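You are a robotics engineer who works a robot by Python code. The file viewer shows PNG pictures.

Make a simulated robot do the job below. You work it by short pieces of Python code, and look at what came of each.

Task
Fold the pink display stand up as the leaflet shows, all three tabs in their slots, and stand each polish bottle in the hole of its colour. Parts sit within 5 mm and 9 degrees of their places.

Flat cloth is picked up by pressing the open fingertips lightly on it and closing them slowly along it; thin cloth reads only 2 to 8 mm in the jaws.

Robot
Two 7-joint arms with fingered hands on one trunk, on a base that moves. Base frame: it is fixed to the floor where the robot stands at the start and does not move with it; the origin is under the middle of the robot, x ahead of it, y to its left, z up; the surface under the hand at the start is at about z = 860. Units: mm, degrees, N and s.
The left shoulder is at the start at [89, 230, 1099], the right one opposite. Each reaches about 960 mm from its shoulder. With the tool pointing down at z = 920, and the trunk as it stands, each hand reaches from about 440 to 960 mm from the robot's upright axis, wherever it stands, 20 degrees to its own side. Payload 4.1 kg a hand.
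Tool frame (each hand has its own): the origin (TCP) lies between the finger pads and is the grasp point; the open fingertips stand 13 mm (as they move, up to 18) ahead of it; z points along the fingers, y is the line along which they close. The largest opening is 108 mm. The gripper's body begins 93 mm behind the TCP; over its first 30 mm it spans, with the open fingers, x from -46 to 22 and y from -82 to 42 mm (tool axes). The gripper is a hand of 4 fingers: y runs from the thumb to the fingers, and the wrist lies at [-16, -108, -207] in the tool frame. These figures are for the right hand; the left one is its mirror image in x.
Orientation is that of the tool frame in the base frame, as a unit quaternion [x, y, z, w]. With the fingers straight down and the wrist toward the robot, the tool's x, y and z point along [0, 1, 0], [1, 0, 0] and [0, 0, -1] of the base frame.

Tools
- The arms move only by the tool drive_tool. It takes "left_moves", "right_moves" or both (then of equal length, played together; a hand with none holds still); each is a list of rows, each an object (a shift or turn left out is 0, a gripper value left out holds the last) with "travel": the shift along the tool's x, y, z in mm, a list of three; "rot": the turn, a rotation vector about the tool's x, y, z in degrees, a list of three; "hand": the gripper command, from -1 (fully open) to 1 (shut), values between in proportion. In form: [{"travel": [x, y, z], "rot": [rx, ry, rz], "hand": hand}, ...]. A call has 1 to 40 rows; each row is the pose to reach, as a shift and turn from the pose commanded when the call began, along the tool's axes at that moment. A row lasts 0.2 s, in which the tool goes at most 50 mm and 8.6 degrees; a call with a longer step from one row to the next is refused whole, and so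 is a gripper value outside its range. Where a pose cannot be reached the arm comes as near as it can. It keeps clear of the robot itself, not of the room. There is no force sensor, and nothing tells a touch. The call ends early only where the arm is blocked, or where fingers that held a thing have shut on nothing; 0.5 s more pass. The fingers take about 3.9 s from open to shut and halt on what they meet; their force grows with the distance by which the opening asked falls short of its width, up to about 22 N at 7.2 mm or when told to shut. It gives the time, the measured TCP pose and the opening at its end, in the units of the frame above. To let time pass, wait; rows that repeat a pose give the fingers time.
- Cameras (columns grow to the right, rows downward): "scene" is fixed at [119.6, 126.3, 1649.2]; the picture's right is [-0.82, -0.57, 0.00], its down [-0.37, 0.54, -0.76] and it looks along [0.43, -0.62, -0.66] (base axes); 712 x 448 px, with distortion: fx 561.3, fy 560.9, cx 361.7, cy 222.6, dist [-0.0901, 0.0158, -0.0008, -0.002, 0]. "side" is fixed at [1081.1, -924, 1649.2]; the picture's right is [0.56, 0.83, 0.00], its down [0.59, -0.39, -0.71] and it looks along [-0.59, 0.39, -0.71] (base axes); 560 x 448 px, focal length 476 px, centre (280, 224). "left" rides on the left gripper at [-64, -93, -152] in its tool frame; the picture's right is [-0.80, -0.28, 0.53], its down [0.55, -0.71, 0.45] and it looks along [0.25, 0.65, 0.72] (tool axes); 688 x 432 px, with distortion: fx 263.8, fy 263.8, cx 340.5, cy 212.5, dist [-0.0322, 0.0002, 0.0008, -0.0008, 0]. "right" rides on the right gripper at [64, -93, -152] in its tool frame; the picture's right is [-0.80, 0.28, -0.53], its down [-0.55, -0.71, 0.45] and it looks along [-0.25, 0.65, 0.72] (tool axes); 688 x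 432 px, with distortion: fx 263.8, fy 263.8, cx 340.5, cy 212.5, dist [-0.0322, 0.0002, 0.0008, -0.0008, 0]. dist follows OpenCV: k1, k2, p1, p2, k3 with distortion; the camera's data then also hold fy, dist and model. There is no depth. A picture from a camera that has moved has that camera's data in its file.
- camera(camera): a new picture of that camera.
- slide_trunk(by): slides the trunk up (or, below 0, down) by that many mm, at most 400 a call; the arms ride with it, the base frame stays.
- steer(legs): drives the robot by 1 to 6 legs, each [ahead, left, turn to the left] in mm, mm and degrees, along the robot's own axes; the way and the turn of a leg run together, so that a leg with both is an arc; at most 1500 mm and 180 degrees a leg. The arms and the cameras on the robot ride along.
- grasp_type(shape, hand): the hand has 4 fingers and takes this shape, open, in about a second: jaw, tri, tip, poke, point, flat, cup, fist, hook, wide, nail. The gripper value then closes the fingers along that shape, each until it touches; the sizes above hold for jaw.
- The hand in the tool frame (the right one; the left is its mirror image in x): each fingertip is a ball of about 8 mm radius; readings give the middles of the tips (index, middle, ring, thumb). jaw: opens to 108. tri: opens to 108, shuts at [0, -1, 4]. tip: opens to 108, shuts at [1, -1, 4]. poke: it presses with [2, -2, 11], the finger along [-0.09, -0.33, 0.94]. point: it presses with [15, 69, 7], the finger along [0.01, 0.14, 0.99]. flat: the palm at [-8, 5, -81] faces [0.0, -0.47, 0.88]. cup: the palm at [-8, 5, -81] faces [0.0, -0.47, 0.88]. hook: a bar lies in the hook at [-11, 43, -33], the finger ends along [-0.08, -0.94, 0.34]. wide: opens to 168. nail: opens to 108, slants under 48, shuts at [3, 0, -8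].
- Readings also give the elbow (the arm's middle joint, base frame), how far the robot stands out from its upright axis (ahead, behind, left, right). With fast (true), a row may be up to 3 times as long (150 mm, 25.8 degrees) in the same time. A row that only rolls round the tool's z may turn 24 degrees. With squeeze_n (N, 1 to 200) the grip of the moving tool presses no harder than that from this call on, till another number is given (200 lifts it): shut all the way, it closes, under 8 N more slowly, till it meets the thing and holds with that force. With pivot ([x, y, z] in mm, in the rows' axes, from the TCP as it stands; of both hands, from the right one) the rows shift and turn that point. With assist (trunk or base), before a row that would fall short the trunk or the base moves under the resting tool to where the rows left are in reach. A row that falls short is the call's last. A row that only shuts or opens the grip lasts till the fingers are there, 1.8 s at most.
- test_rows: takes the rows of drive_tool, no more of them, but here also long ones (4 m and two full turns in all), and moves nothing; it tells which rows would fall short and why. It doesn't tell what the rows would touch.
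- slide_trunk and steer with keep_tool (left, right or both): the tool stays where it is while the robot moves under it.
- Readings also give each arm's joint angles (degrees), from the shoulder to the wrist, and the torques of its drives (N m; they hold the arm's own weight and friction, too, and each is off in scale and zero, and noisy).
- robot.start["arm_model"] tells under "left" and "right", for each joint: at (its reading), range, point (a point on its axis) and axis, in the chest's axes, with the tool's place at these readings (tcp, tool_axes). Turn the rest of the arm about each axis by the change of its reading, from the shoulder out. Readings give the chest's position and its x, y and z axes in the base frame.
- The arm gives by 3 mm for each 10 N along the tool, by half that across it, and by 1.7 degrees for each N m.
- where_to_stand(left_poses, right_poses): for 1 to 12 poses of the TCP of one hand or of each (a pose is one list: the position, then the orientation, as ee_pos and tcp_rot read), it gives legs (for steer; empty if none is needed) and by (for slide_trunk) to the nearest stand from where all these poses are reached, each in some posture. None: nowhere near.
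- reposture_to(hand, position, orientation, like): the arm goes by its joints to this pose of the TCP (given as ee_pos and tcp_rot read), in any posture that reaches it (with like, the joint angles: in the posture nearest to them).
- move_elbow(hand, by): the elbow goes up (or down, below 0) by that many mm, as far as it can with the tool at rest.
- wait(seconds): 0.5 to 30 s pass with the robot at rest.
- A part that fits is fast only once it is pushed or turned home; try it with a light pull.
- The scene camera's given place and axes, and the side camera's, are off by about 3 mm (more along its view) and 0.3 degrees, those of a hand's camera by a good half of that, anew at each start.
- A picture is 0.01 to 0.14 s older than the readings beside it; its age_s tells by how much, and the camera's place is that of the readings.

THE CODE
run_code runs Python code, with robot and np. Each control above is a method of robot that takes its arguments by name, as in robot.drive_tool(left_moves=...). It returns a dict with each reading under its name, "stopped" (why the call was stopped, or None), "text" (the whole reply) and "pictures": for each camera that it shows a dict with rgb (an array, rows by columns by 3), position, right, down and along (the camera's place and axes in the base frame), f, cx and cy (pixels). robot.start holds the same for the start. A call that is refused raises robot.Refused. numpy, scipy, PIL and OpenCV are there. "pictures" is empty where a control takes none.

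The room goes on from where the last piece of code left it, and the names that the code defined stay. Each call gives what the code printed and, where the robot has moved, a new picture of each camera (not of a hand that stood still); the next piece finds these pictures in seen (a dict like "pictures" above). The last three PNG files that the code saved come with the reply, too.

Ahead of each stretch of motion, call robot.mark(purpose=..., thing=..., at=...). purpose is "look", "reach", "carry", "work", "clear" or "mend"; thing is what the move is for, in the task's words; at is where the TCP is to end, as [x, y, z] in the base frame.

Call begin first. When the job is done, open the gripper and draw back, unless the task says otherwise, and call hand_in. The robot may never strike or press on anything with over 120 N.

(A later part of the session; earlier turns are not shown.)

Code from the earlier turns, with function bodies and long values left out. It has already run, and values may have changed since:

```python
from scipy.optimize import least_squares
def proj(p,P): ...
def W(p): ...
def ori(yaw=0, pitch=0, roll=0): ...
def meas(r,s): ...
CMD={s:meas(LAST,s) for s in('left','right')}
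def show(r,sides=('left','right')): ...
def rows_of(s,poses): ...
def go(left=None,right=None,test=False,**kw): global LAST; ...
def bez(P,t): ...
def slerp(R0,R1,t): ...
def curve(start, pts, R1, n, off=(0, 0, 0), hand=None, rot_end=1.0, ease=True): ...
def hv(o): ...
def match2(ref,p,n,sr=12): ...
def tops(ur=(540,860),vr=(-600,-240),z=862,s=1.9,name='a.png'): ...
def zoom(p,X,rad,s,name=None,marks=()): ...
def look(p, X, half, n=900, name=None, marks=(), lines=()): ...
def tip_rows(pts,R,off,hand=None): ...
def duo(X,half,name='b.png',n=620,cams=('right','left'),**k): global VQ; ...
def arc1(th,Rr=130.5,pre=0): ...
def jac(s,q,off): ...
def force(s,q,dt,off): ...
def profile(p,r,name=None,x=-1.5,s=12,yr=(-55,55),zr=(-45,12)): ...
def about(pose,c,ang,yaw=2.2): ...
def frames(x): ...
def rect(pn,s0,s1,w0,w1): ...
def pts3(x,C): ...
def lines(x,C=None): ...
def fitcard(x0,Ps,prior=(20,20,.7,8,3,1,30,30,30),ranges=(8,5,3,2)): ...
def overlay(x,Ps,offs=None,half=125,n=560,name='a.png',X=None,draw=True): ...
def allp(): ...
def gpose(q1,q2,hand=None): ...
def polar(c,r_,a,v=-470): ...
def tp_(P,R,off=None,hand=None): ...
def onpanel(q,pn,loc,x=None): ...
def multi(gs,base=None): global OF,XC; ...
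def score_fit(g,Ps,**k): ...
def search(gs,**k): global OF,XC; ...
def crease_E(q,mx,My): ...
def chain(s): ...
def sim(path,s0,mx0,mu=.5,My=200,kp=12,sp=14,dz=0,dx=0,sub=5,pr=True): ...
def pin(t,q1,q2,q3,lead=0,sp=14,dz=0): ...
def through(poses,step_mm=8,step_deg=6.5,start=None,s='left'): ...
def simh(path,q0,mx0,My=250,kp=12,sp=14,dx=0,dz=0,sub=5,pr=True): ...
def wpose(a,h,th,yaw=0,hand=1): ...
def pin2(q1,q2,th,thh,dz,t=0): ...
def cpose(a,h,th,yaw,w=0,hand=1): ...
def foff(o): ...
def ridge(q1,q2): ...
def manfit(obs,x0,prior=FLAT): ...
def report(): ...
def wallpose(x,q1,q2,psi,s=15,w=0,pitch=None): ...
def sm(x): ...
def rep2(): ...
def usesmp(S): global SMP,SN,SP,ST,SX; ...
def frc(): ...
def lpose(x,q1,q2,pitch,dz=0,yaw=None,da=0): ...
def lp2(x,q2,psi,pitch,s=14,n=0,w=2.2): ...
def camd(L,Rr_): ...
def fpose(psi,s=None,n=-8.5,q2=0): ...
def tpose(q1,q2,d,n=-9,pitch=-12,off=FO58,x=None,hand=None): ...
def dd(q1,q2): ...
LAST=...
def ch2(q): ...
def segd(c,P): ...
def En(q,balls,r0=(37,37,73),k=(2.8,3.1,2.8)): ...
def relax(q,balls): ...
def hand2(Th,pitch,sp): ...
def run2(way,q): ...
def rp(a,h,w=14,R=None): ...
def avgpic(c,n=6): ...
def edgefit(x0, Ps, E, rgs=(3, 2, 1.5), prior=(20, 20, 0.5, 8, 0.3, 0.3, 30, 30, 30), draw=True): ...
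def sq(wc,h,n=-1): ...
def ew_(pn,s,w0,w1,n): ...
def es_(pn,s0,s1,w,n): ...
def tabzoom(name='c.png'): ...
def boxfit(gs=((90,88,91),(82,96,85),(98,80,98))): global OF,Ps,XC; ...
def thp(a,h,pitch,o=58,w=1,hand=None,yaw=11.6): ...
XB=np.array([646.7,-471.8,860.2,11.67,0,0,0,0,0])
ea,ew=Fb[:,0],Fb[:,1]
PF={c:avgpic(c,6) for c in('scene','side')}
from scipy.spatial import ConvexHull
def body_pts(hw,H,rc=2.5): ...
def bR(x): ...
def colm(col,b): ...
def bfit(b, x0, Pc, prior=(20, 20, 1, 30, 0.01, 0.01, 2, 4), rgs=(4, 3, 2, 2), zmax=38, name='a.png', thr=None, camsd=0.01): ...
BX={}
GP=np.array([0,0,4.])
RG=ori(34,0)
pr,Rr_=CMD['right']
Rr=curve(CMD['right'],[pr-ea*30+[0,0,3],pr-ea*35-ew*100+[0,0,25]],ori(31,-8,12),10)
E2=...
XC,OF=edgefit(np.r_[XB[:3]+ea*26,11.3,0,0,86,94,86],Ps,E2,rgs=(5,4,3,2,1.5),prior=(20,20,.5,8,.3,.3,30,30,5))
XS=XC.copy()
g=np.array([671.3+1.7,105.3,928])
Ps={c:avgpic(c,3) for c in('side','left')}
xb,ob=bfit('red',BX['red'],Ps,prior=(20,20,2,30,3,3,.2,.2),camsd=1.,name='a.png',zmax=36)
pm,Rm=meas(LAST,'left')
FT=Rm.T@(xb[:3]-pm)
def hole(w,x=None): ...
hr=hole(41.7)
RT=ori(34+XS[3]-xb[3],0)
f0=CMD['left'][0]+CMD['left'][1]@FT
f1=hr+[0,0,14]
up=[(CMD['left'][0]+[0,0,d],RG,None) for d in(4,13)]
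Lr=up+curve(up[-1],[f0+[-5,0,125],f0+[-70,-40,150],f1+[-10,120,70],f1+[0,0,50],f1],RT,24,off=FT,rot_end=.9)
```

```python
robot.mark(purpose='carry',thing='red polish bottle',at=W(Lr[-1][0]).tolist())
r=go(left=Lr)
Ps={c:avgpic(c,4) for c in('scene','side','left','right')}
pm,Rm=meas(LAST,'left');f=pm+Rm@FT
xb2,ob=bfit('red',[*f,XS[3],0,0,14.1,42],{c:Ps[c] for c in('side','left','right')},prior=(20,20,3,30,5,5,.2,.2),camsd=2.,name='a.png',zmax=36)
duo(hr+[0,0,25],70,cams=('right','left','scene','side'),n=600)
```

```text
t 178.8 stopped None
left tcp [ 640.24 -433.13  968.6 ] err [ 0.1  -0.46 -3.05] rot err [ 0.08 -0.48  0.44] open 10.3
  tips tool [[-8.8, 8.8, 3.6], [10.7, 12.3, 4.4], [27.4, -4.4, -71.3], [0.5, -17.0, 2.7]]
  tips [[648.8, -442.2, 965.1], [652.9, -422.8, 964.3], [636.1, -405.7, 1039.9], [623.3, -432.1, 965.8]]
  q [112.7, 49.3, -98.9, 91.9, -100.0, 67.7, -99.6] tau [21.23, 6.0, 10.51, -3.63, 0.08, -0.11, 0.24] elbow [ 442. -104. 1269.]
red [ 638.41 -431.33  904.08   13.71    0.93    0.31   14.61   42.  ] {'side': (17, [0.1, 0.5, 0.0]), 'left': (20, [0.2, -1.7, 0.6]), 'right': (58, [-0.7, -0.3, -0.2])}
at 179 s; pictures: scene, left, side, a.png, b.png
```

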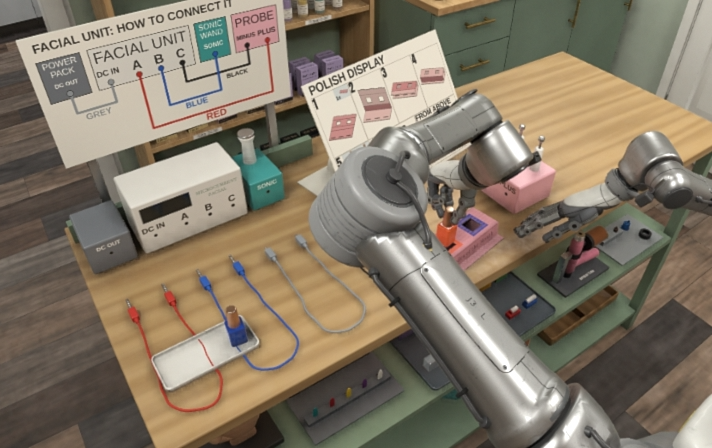

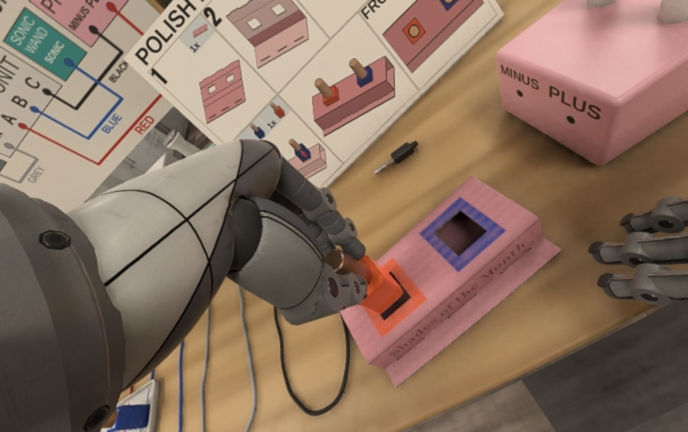

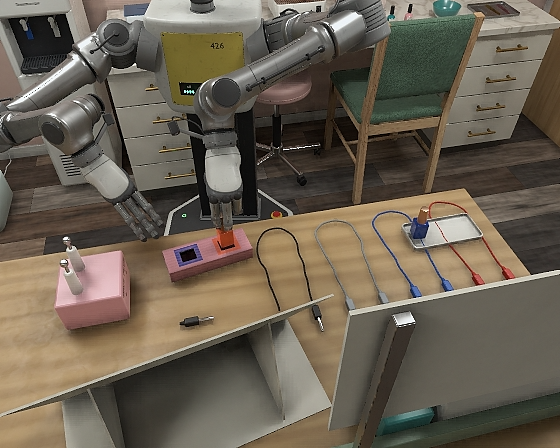

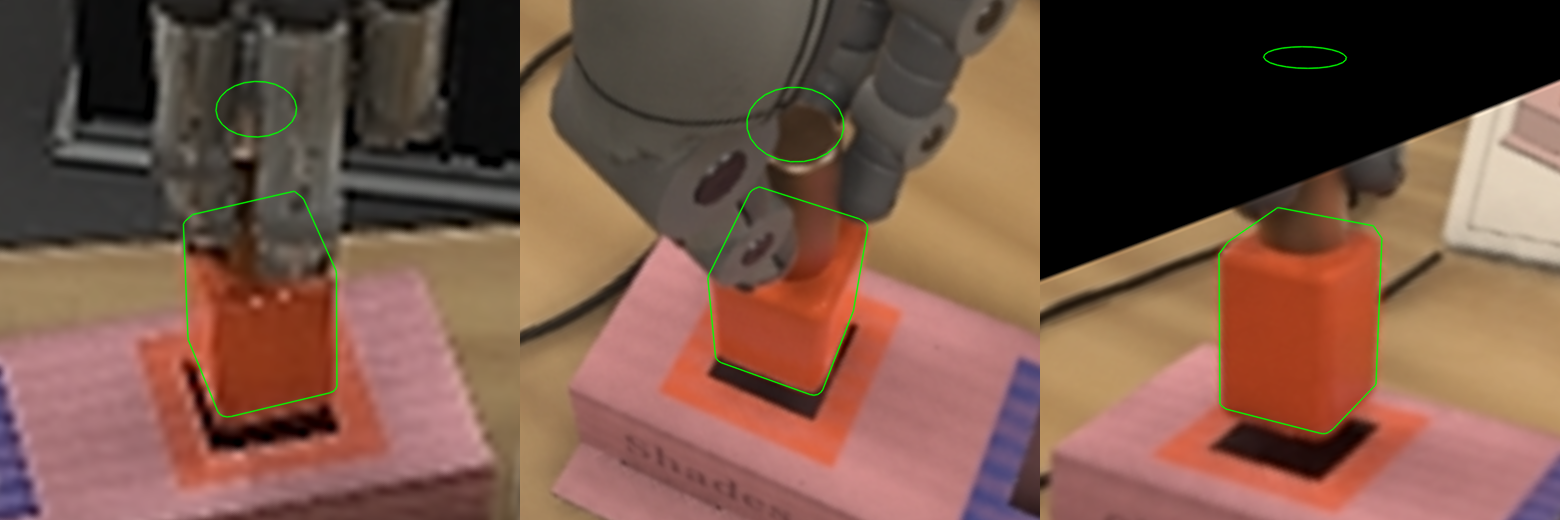

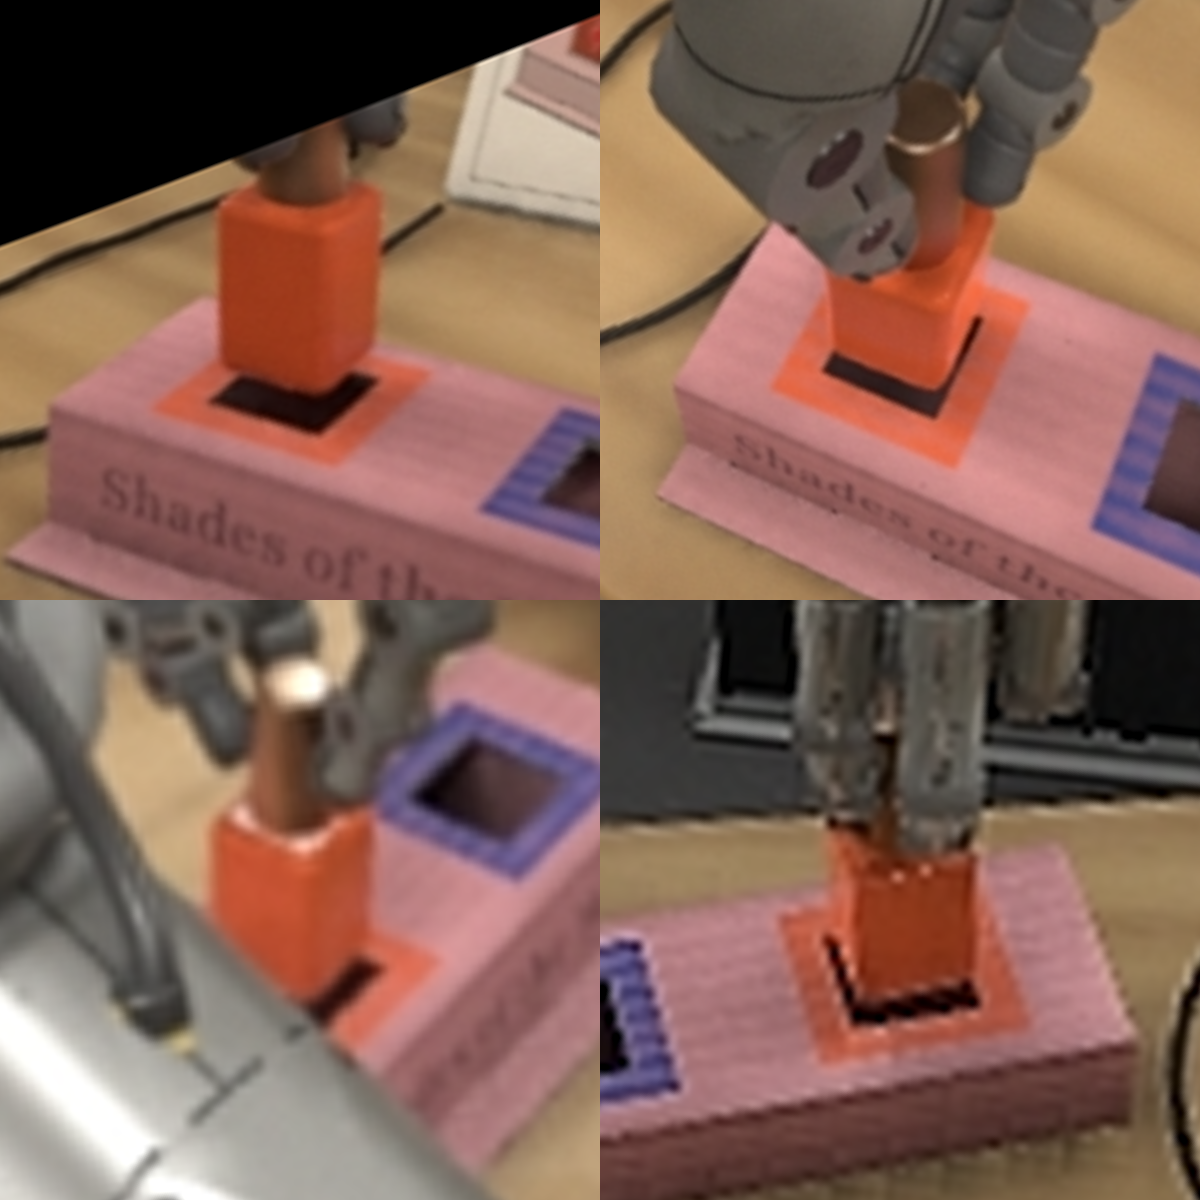

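```python
def relfit(x0,w,picks,corners):
    # corners: camera -> [(pixel, s sign, w sign, half)], picks: camera -> outline pixels
    sh={}
    for c in picks:
        d=[np.array(px)-proj(VQ[c],W(onpanel(XS[6:9],2,(33.3+s*h,w+t*h,-1),XS))) for px,s,t,h in corners[c]];sh[c]=np.mean(d,0);print(c,np.round(d,1).tolist())
    def f(x):
        B=body_pts(*x[6:8],rc=3)@bR(x).T+x[:3];res=[]
        for c in picks:
            eq=ConvexHull(proj(VQ[c],W(B))+sh[c]).equations;P=np.array(picks[c],float);res+=list((P@eq[:,:2].T+eq[:,2]).max(1)/2)
        return np.r_[res,(x-x0)/np.array([20,20,20,30,5,5,1,.1])]
    r_=least_squares(f,np.array(x0,float));x=r_.x;print(x,'rms',np.sqrt(np.mean(r_.fun**2)).round(2),'offset from hole',(x[:3]-hole(w)).round(1),'yaw',round(x[3]-XS[3],1));return x
picks={'right':[(218,230),(221,350),(383,215),(377,335),(240,374),(300,391),(345,382),(368,358)],'left':[(250,360),(320,387),(353,372),(372,325),(230,300),(234,340)],
'side':[(265,401),(365,384),(232,260),(233,325),(377,280),(376,365)],'scene':[(212,245),(213,310),(374,235),(371,330),(318,395),(360,358)]}
corners={'right':[((210,402),1,1,15.65),((320,434),1,-1,15.65),((381,374),-1,-1,15.65),((153,410),1,1,24.3),((331,467),1,-1,24.3),((431,370),-1,-1,24.3)],
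'left':[((221,371),1,1,15.65),((337,417),1,-1,15.65),((171,386),1,1,24.3),((358,465),1,-1,24.3),((429,304),-1,-1,24.3)],
'side':[((254,427),-1,-1,15.65),((381,404),-1,1,15.65),((178,318),1,-1,24.3),((226,467),-1,-1,24.3),((430,431),-1,1,24.3)],
'scene':[((385,368),1,-1,15.65),((439,359),1,-1,24.3)]}
xr=relfit(xb2,41.7,picks,corners)
```

```text
right [[0.5, -2.8], [-4.6, -5.2], [-5.9, -7.1], [-5.7, -1.6], [-8.7, -0.2], [-3.2, -4.8]]
left [[3.9, -3.7], [6.3, -6.2], [0.5, -4.1], [8.9, -2.9], [6.3, -2.5]]
side [[4.0, -4.0], [1.7, -4.2], [-0.0, 0.3], [3.9, 3.0], [6.0, 2.7]]
scene [[-5.9, 1.6], [-2.1, -0.9]]
[ 639.38 -431.93  899.78   10.47    0.38    0.13   14.47   42.  ] rms 0.74 offset from hole [ 1.3 -0.3  7.7] yaw 0.6
at 179 s; pictures: none, as the robot has not moved
```

```python
TAU0={s:np.array(LAST[s+'_joint torques']) for s in('left','right')}
p,R=CMD['left'];p=p+[-1.1,.2,0]
Lr=[(p+[0,0,-d],R,None) for d in(2,5,8,11,14)]
robot.mark(purpose='carry',thing='red polish bottle',at=W(p-[0,0,39]).tolist())
r=go(left=Lr);frc()
duo(hr+[0,0,15],70,cams=('right','left','scene','side'),n=600)
```

```text
t 180.3 stopped None
left tcp [ 638.25 -434.64  957.2 ] err [-0.79 -2.17 -0.45] rot err [ 0.17 -0.55  0.44] open 11.4
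  tips tool [[-8.8, 8.8, 3.6], [8.8, 11.8, 4.1], [27.4, -4.4, -71.3], [0.5, -17.0, 2.7]]
  tips [[646.8, -443.7, 953.7], [650.4, -426.2, 953.2], [634.1, -407.3, 1028.5], [621.3, -433.6, 954.3]]
  q [112.5, 48.8, -100.3, 92.5, -100.6, 66.5, -98.1] tau [21.51, 5.18, 10.59, -3.61, 0.0, -0.04, 0.26] elbow [ 442. -111. 1267.]
left [-0.1 -0.1 -0.1]
right [-0.4  0.1  0.1]
at 180 s; pictures: scene, left, side, b.png
```

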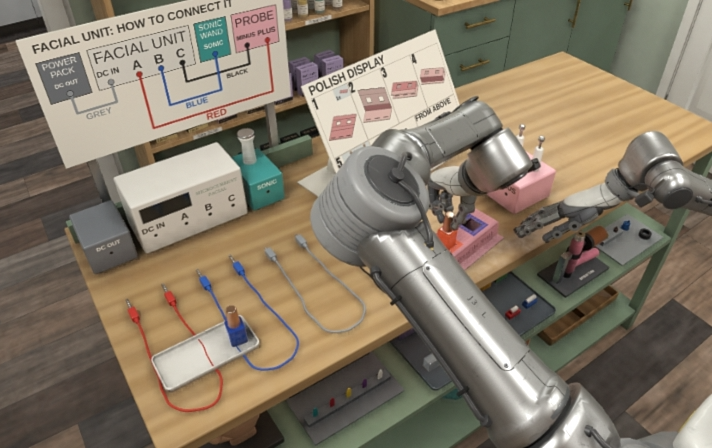

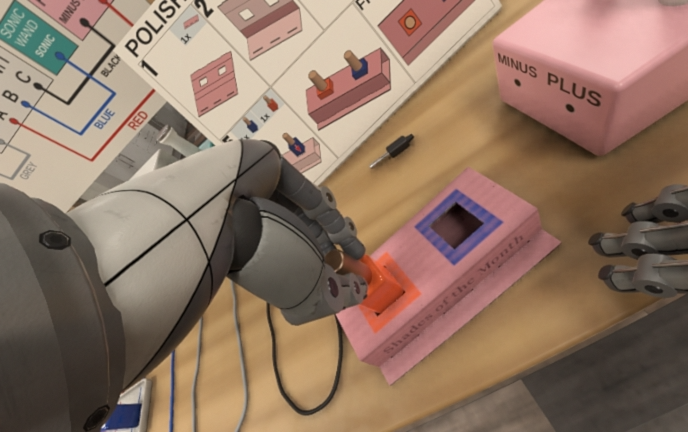

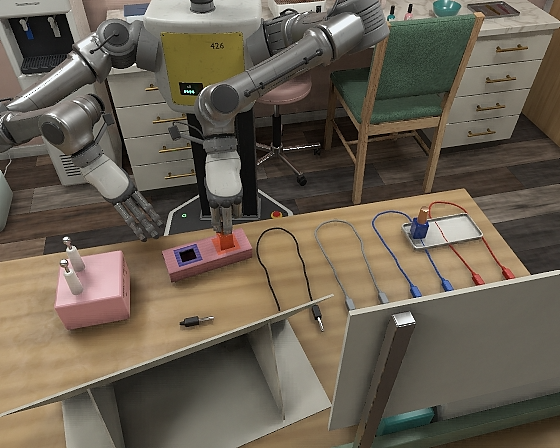

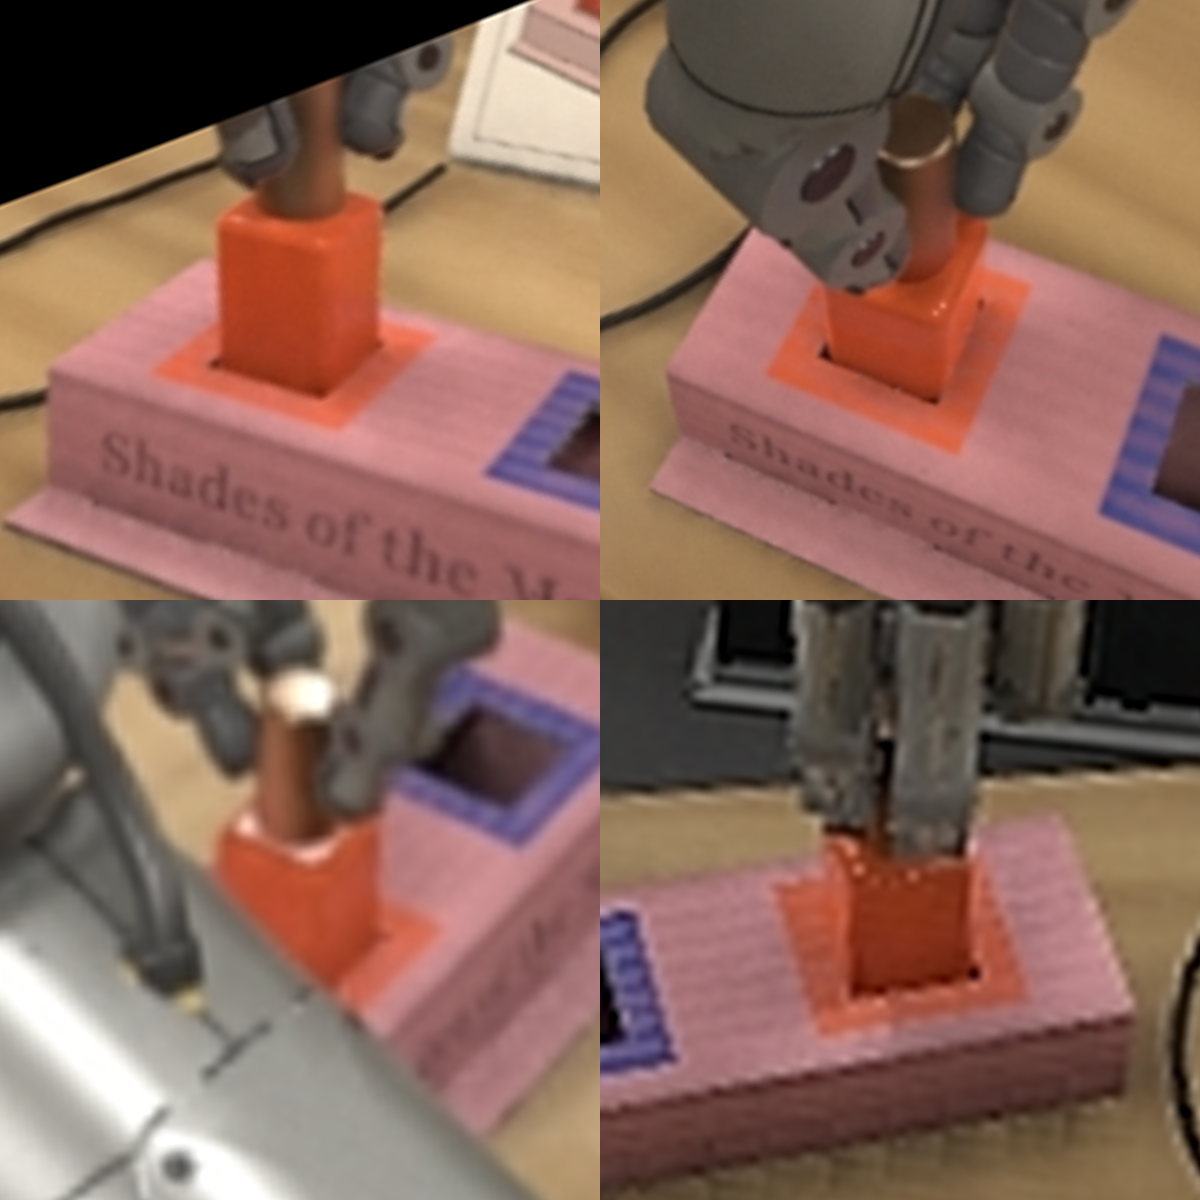

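```python
p,R=CMD['left']
Lr=[(p+[0,.5*d/27,-d],R,None) for d in(4,10,16,21,24.5,26.7)]
r=go(left=Lr);frc()
duo(hr+[0,0,15],70,cams=('right','left','scene','side'),n=600)
```

```text
t 182.0 stopped None
left tcp [ 637.28 -432.66  931.5 ] err [-1.76 -0.69  0.55] rot err [ 0.17 -0.55  0.44] open 11.4
  tips tool [[-9.8, 9.8, 3.7], [8.8, 11.8, 4.1], [27.4, -4.4, -71.3], [0.5, -17.0, 2.7]]
  tips [[646.8, -442.8, 927.9], [649.4, -424.2, 927.5], [633.1, -405.3, 1002.8], [620.3, -431.6, 928.6]]
  q [110.6, 47.9, -101.1, 93.3, -103.2, 65.3, -95.6] tau [20.99, 5.39, 10.24, -3.16, 0.06, -0.03, 0.23] elbow [ 449. -113. 1255.]
left [ 0.  -0.1  0.8]
right [ 0.3  0.3 -0.5]
at 182 s; pictures: scene, left, side, b.png
```

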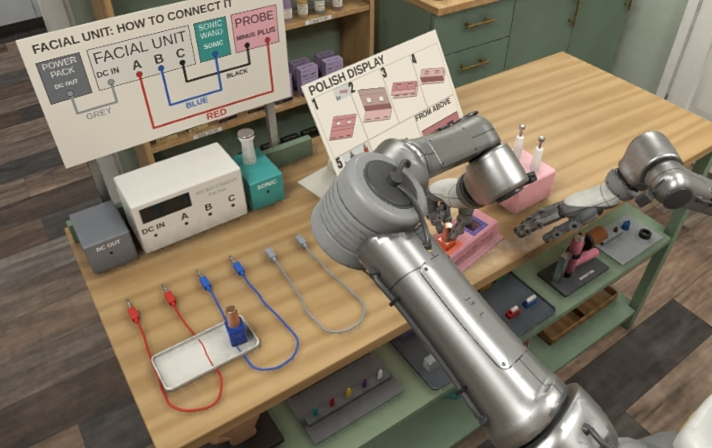

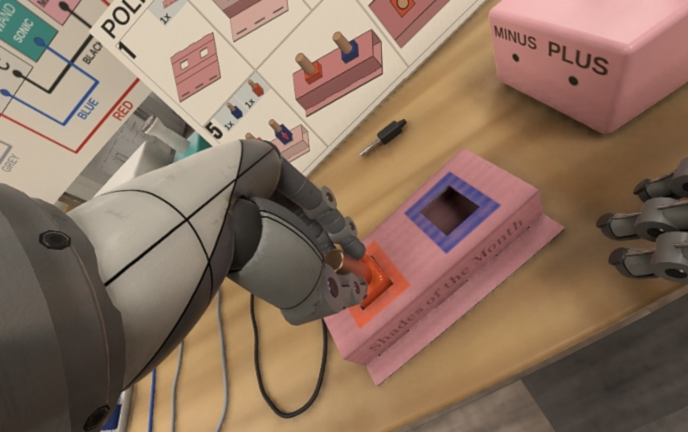

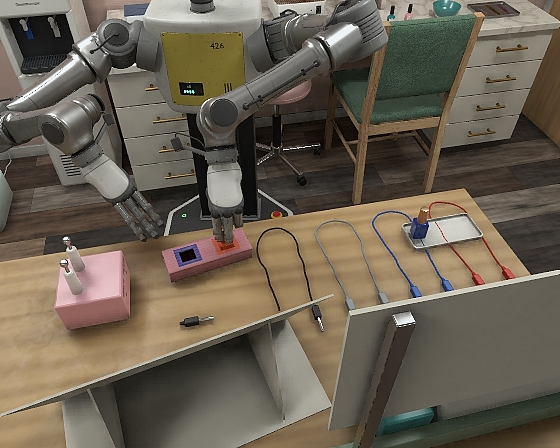

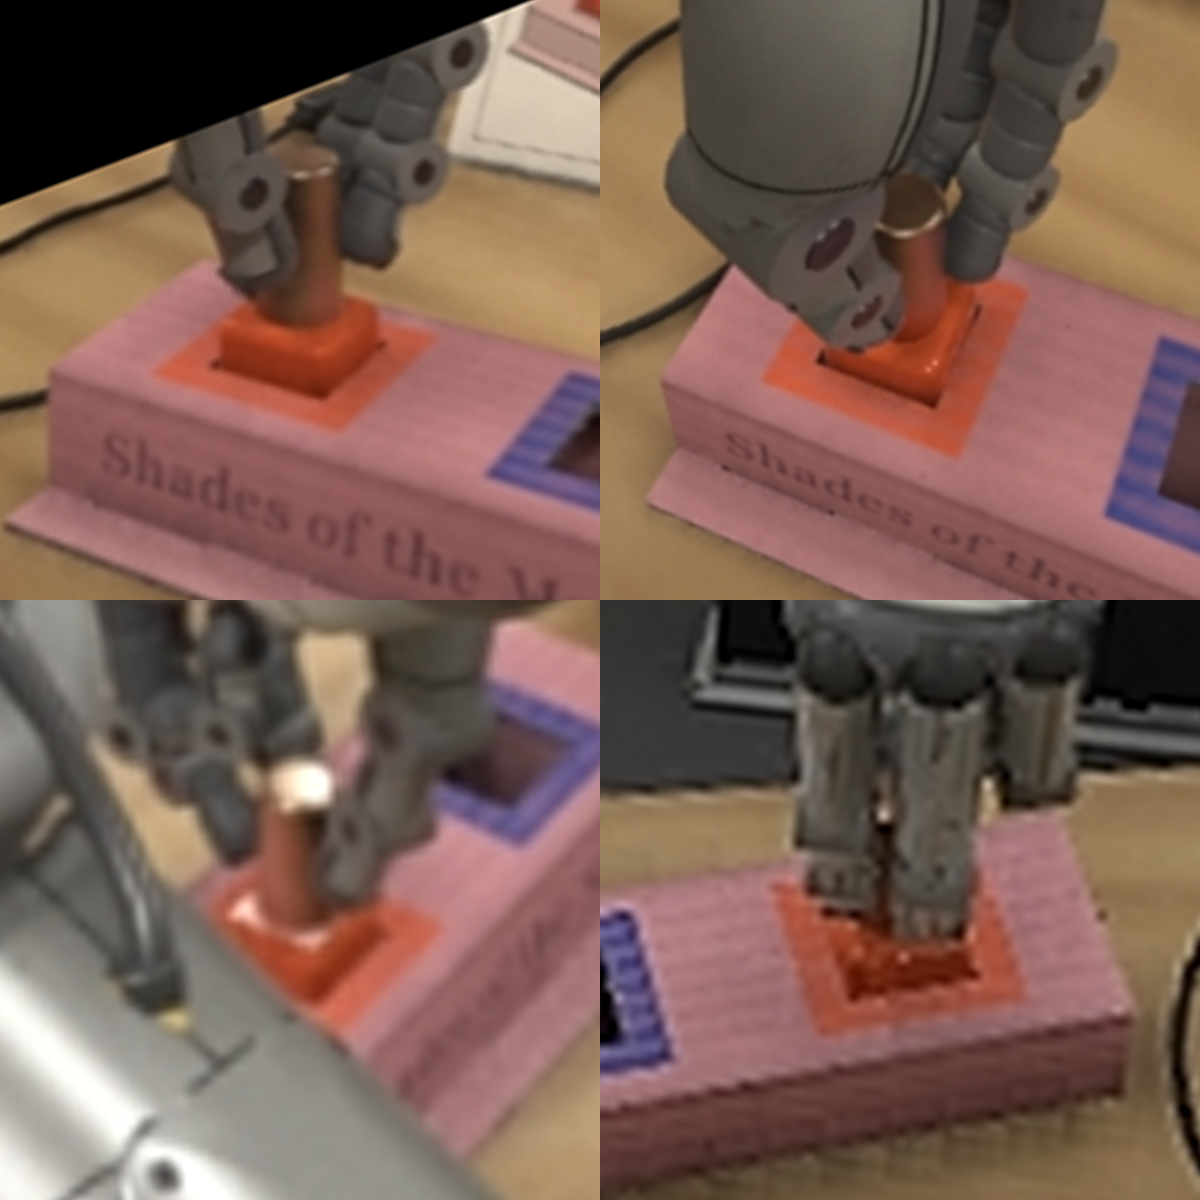

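```python
p,R=CMD['left']
RG=ori(2,0);tgt=np.array([680.1+1.5,.8+.5,972])
up=[(p,R,hv(44))]+[(p+[0,0,d],R,None) for d in(6,18,34)]
Lr=curve(up[-1],[p+[0,0,95],p+[10,120,95],tgt+[-5,-70,55],tgt+[0,0,45],tgt],RG,17,off=GP,rot_end=.9)
go(left=up+Lr+[(tgt-[0,0,44]-RG@GP,RG,None)],test=True)
robot.mark(purpose='clear',thing='red polish bottle',at=W(up[-1][0]).tolist())
r=go(left=up)
if not r['stopped']:
    robot.mark(purpose='reach',thing='blue polish bottle',at=W(Lr[-1][0]).tolist())
    r=go(left=Lr)
Ps={c:avgpic(c,4) for c in('scene','side','left','right')}
duo([680,1,925],70,cams=('left','side'))
E3={c:[e for e in E2[c] if not(e[0]==2 and 17<e[1][1]<67 and 17<e[2][1]<67)] for c in E2}
XC,OF=edgefit(XS,Ps,E3,rgs=(3,2,1.5),prior=(20,20,.5,8,.3,.3,30,30,5))
```

```text
every row is in reach
left fingertips at the last pose, as now bent (base frame): [[640.0, -256.0, 928.0], [649.0, -239.0, 928.0], [639.0, -216.0, 1003.0], [619.0, -238.0, 928.0]]
t 184.6 stopped None
left tcp [ 638.15 -432.43  964.4 ] err [-0.89 -0.46 -0.55] rot err [ 0.08 -0.48  0.54] open 44.0
  tips tool [[-9.6, 28.8, 3.6], [8.7, 29.7, 4.4], [26.8, -7.2, -59.7], [2.9, -29.6, 2.5]]
  tips [[666.7, -442.9, 961.0], [668.1, -424.6, 960.3], [631.3, -405.5, 1024.1], [608.7, -428.6, 961.7]]
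  q [112.7, 49.3, -99.6, 92.5, -100.3, 67.2, -98.8] tau [20.49, 4.82, 10.05, -3.66, 0.09, -0.09, 0.25] elbow [ 439. -103. 1269.]
t 188.9 stopped None
left tcp [678.99   0.03 976.6 ] err [-2.61 -1.27  0.6 ] rot err [ 0.06 -0.32  0.2 ] open 44.0
  tips tool [[-9.6, 28.8, 3.6], [8.7, 29.7, 4.4], [26.8, -7.2, -59.7], [2.9, -29.6, 2.5]]
  tips [[708.2, -8.5, 973.2], [708.4, 9.9, 972.4], [670.4, 26.5, 1036.3], [649.3, 1.8, 973.9]]
  q [102.9, 98.3, -103.7, 90.8, -89.1, 52.5, -149.9] tau [13.12, -1.14, 11.73, -1.98, 0.58, -0.55, 0.26] elbow [ 270.  162. 1218.]
card [ 676.06 -468.1   860.16    9.89    0.06   -0.07   85.88   94.28   81.86] {'side': [0.4, -0.1, -0.2], 'scene': [0.0, -0.0, -0.1], 'right': [-2.8, 0.4, 1.2]} [[2.2, 30.9], [-64.3, 30.7], [-68.9, -2.4]]
at 189 s; pictures: scene, left, side, b.png, a.png
```

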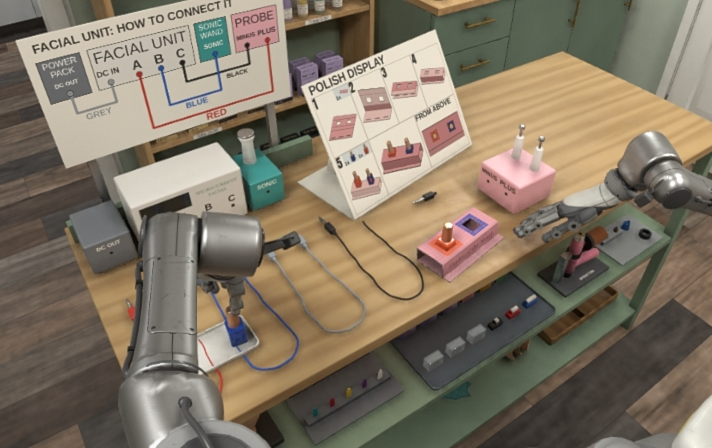

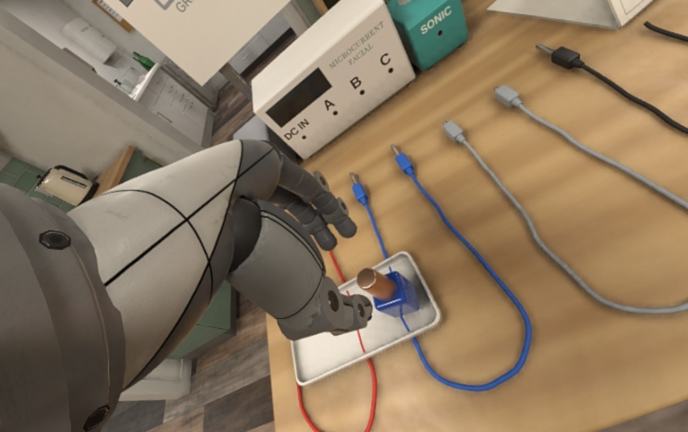

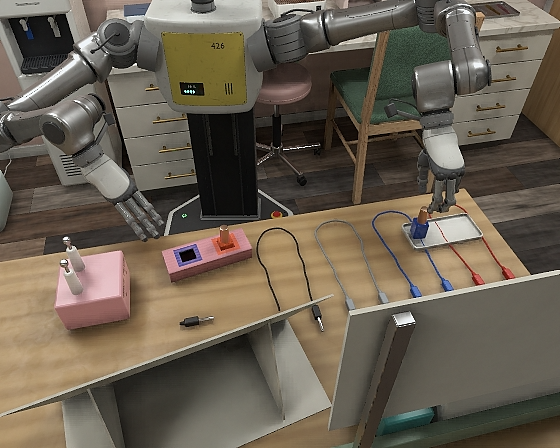

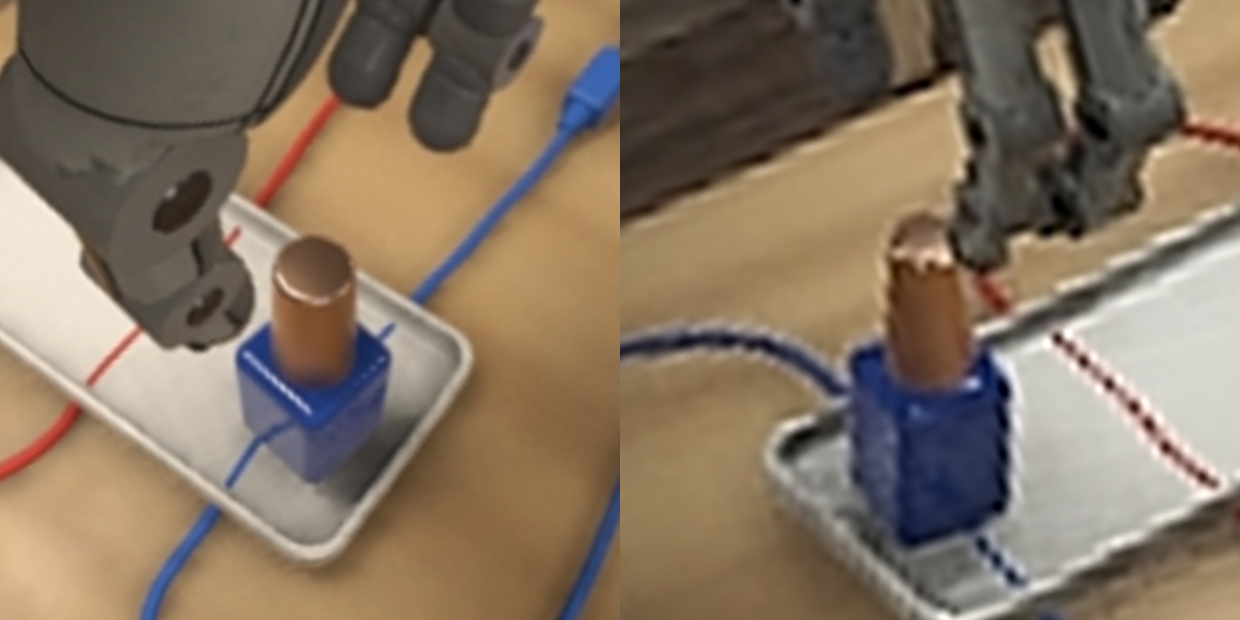

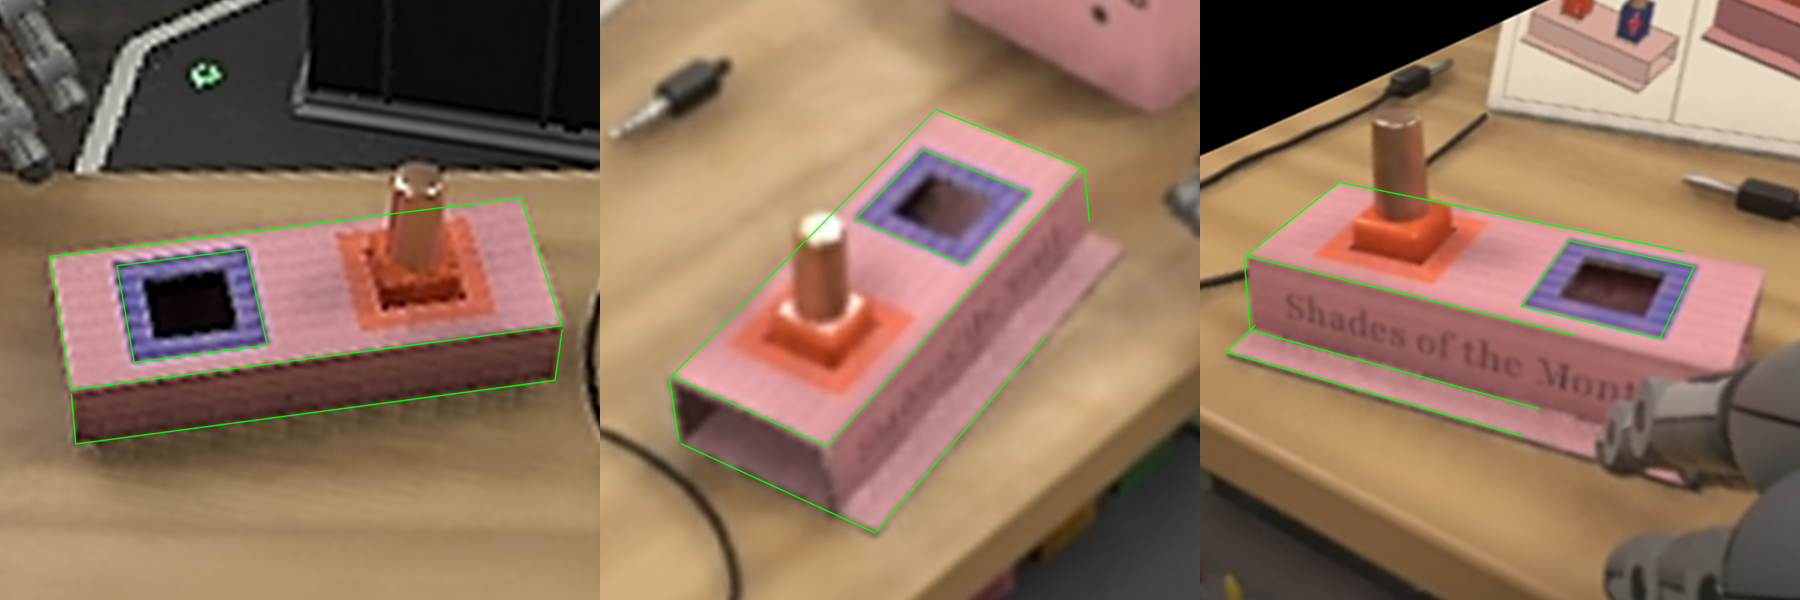

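```python
XS=XC.copy()
g=np.array([683.4,.9,928])
Lr=curve(CMD['left'],[g+[0,0,25],g],RG,5,off=GP,hand=hv(38))
robot.mark(purpose='reach',thing='blue polish bottle',at=W(Lr[-1][0]).tolist())
r=go(left=Lr+[(Lr[-1][0],RG,1.0)],squeeze_n=14)
Ps={c:avgpic(c,3) for c in('scene','side','left')}
xb,ob=bfit('blue',BX['blue'],Ps,prior=(20,20,2,30,3,3,.2,.2),camsd=1.,name='a.png',zmax=36)
pm,Rm=meas(LAST,'left');FT=Rm.T@(xb[:3]-pm);print(FT)
```

```text
t 192.3 stopped None
left tcp [680.57   0.1  933.5 ] err [-2.83 -0.8   1.5 ] rot err [ 0.06 -0.32  0.2 ] open 11.6
  tips tool [[-9.8, 10.7, 3.6], [9.6, 12.6, 4.9], [26.7, -7.8, -65.8], [1.1, -14.6, 3.8]]
  tips [[691.7, -9.3, 930.0], [692.8, 10.2, 928.7], [671.4, 26.4, 999.3], [666.0, 0.6, 929.6]]
  q [98.5, 97.3, -104.7, 91.9, -91.6, 47.2, -146.7] tau [12.72, 0.72, 11.75, -2.31, 0.63, -0.63, 0.27] elbow [ 280.  162. 1206.]
blue [680.54   0.72 866.32  -5.89   0.42   1.27  14.07  41.99] {'scene': (37, [-0.0, -0.2, -0.0]), 'side': (31, [0.1, 0.3, 0.1]), 'left': (27, [-0.2, -0.4, -0.3])}
[ 0.56 -0.38 67.18]
at 192 s; pictures: scene, left, side, a.png
```

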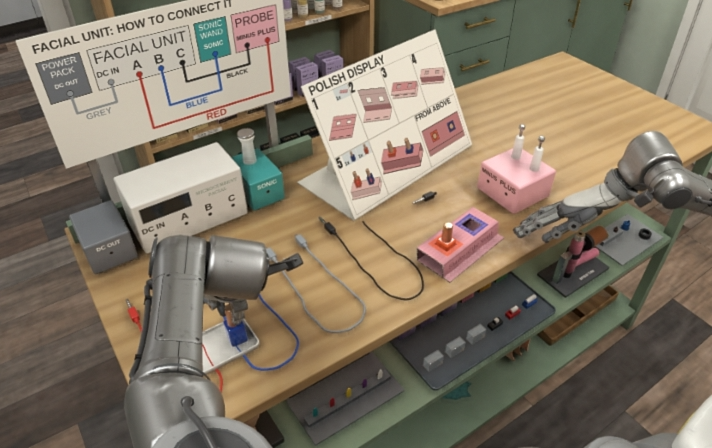

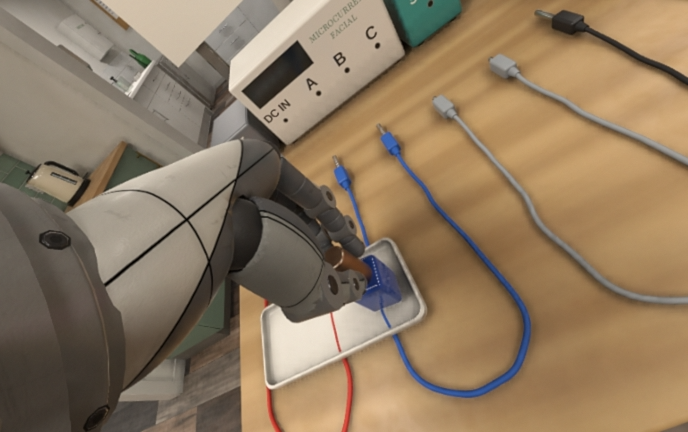

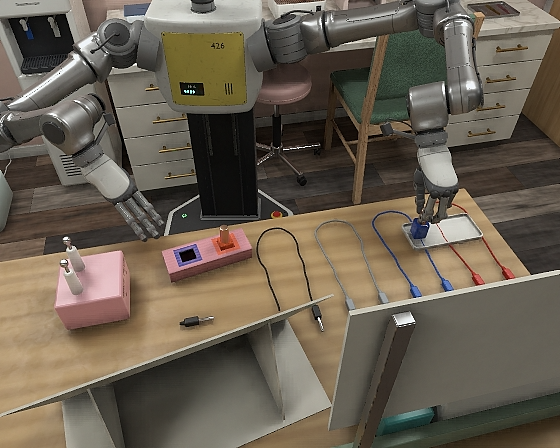

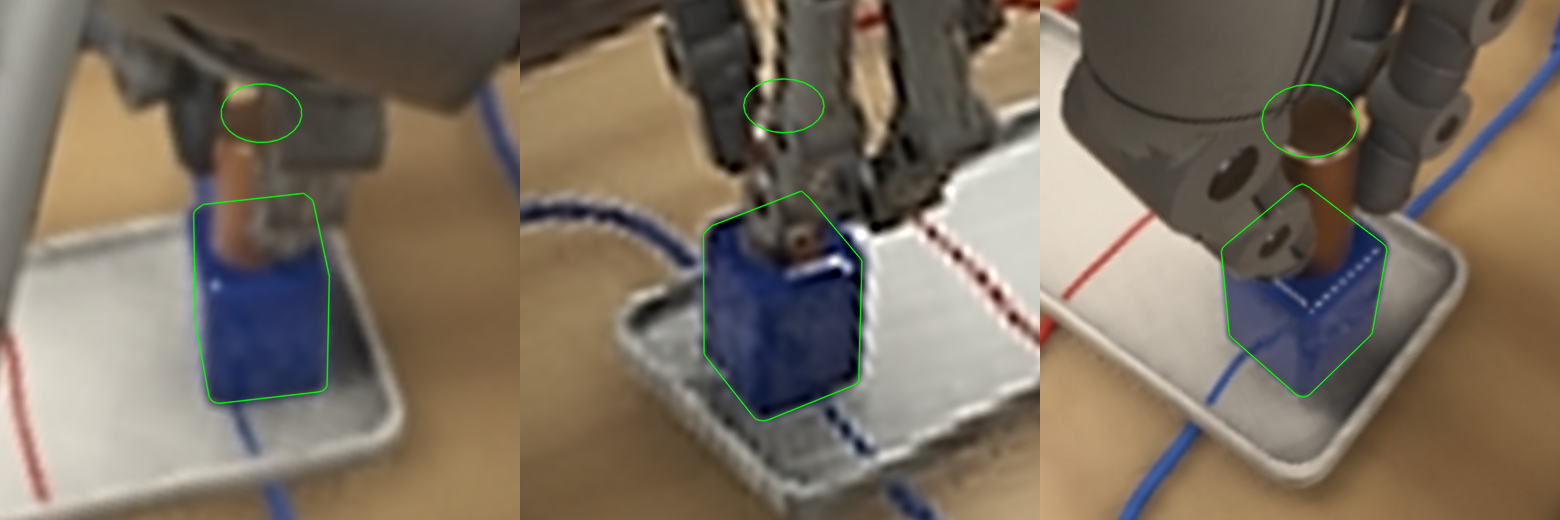

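```python
hb=hole(-41.7);print(hb)
RT=ori(2+XS[3]-xb[3],0)
f0=CMD['left'][0]+CMD['left'][1]@FT;f1=hb+[0,.6,15]
up=[(CMD['left'][0]+[0,0,d],RG,None) for d in(4,13)]
Lr=up+curve(up[-1],[f0+[0,0,85],f0+[-20,-150,110],f1+[0,60,115],f1+[0,0,125],f1+[0,0,50],f1],RT,24,off=FT,rot_end=.8)
Fp=np.array([p+R@FT for p,R,h in Lr]);print(Fp.round().tolist())
near=np.hypot(*(Fp[:,:2]-hole(41.7)[:2]).T)<50;print(Fp[near,2].min())
t=go(left=Lr,test=True)
if Fp[near,2].min()>962 and t['text'].startswith('every row'):
    robot.mark(purpose='carry',thing='blue polish bottle',at=W(Lr[-1][0]).tolist())
    r=go(left=Lr)
    duo(hb+[0,0,25],70,cams=('right','left','scene','side'),n=600)
```

```text
[ 652.56 -514.49  892.01]
[[683.0, 1.0, 869.0], [683.0, 1.0, 878.0], [683.0, -0.0, 889.0], [682.0, -7.0, 902.0], [681.0, -20.0, 914.0], [679.0, -37.0, 926.0], [677.0, -59.0, 936.0], [675.0, -84.0, 945.0], [673.0, -111.0, 954.0], [671.0, -140.0, 961.0], [669.0, -171.0, 968.0], [666.0, -203.0, 975.0], [664.0, -236.0, 981.0], [663.0, -269.0, 986.0], [661.0, -302.0, 991.0], [659.0, -335.0, 995.0], [658.0, -368.0, 997.0], [656.0, -400.0, 999.0], [655.0, -430.0, 998.0], [654.0, -458.0, 994.0], [653.0, -483.0, 985.0], [653.0, -501.0, 970.0], [653.0, -510.0, 951.0], [653.0, -513.0, 933.0], [653.0, -514.0, 918.0], [653.0, -514.0, 907.0]]
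993.6316872848815
every row is in reach
left fingertips at the last pose, as now bent (base frame): [[434.0, -725.0, 969.0], [438.0, -706.0, 969.0], [418.0, -687.0, 1039.0], [410.0, -714.0, 970.0]]
t 198.8 stopped None
left tcp [ 652.6  -515.25  973.2 ] err [-0.5  -0.95 -1.  ] rot err [ 0.01 -0.77 -0.02] open 10.4
  tips tool [[-9.8, 10.7, 3.6], [9.1, 13.3, 3.6], [28.0, -5.6, -70.9], [1.1, -14.6, 3.8]]
  tips [[665.8, -521.3, 969.8], [662.5, -502.5, 969.7], [637.8, -490.3, 1043.9], [638.4, -518.7, 969.2]]
  q [115.1, 31.8, -100.4, 72.7, -94.9, 79.3, -85.9] tau [22.53, 8.42, 9.15, -3.67, -0.06, 0.0, 0.25] elbow [ 445. -224. 1267.]
at 199 s; pictures: scene, left, side, b.png
```

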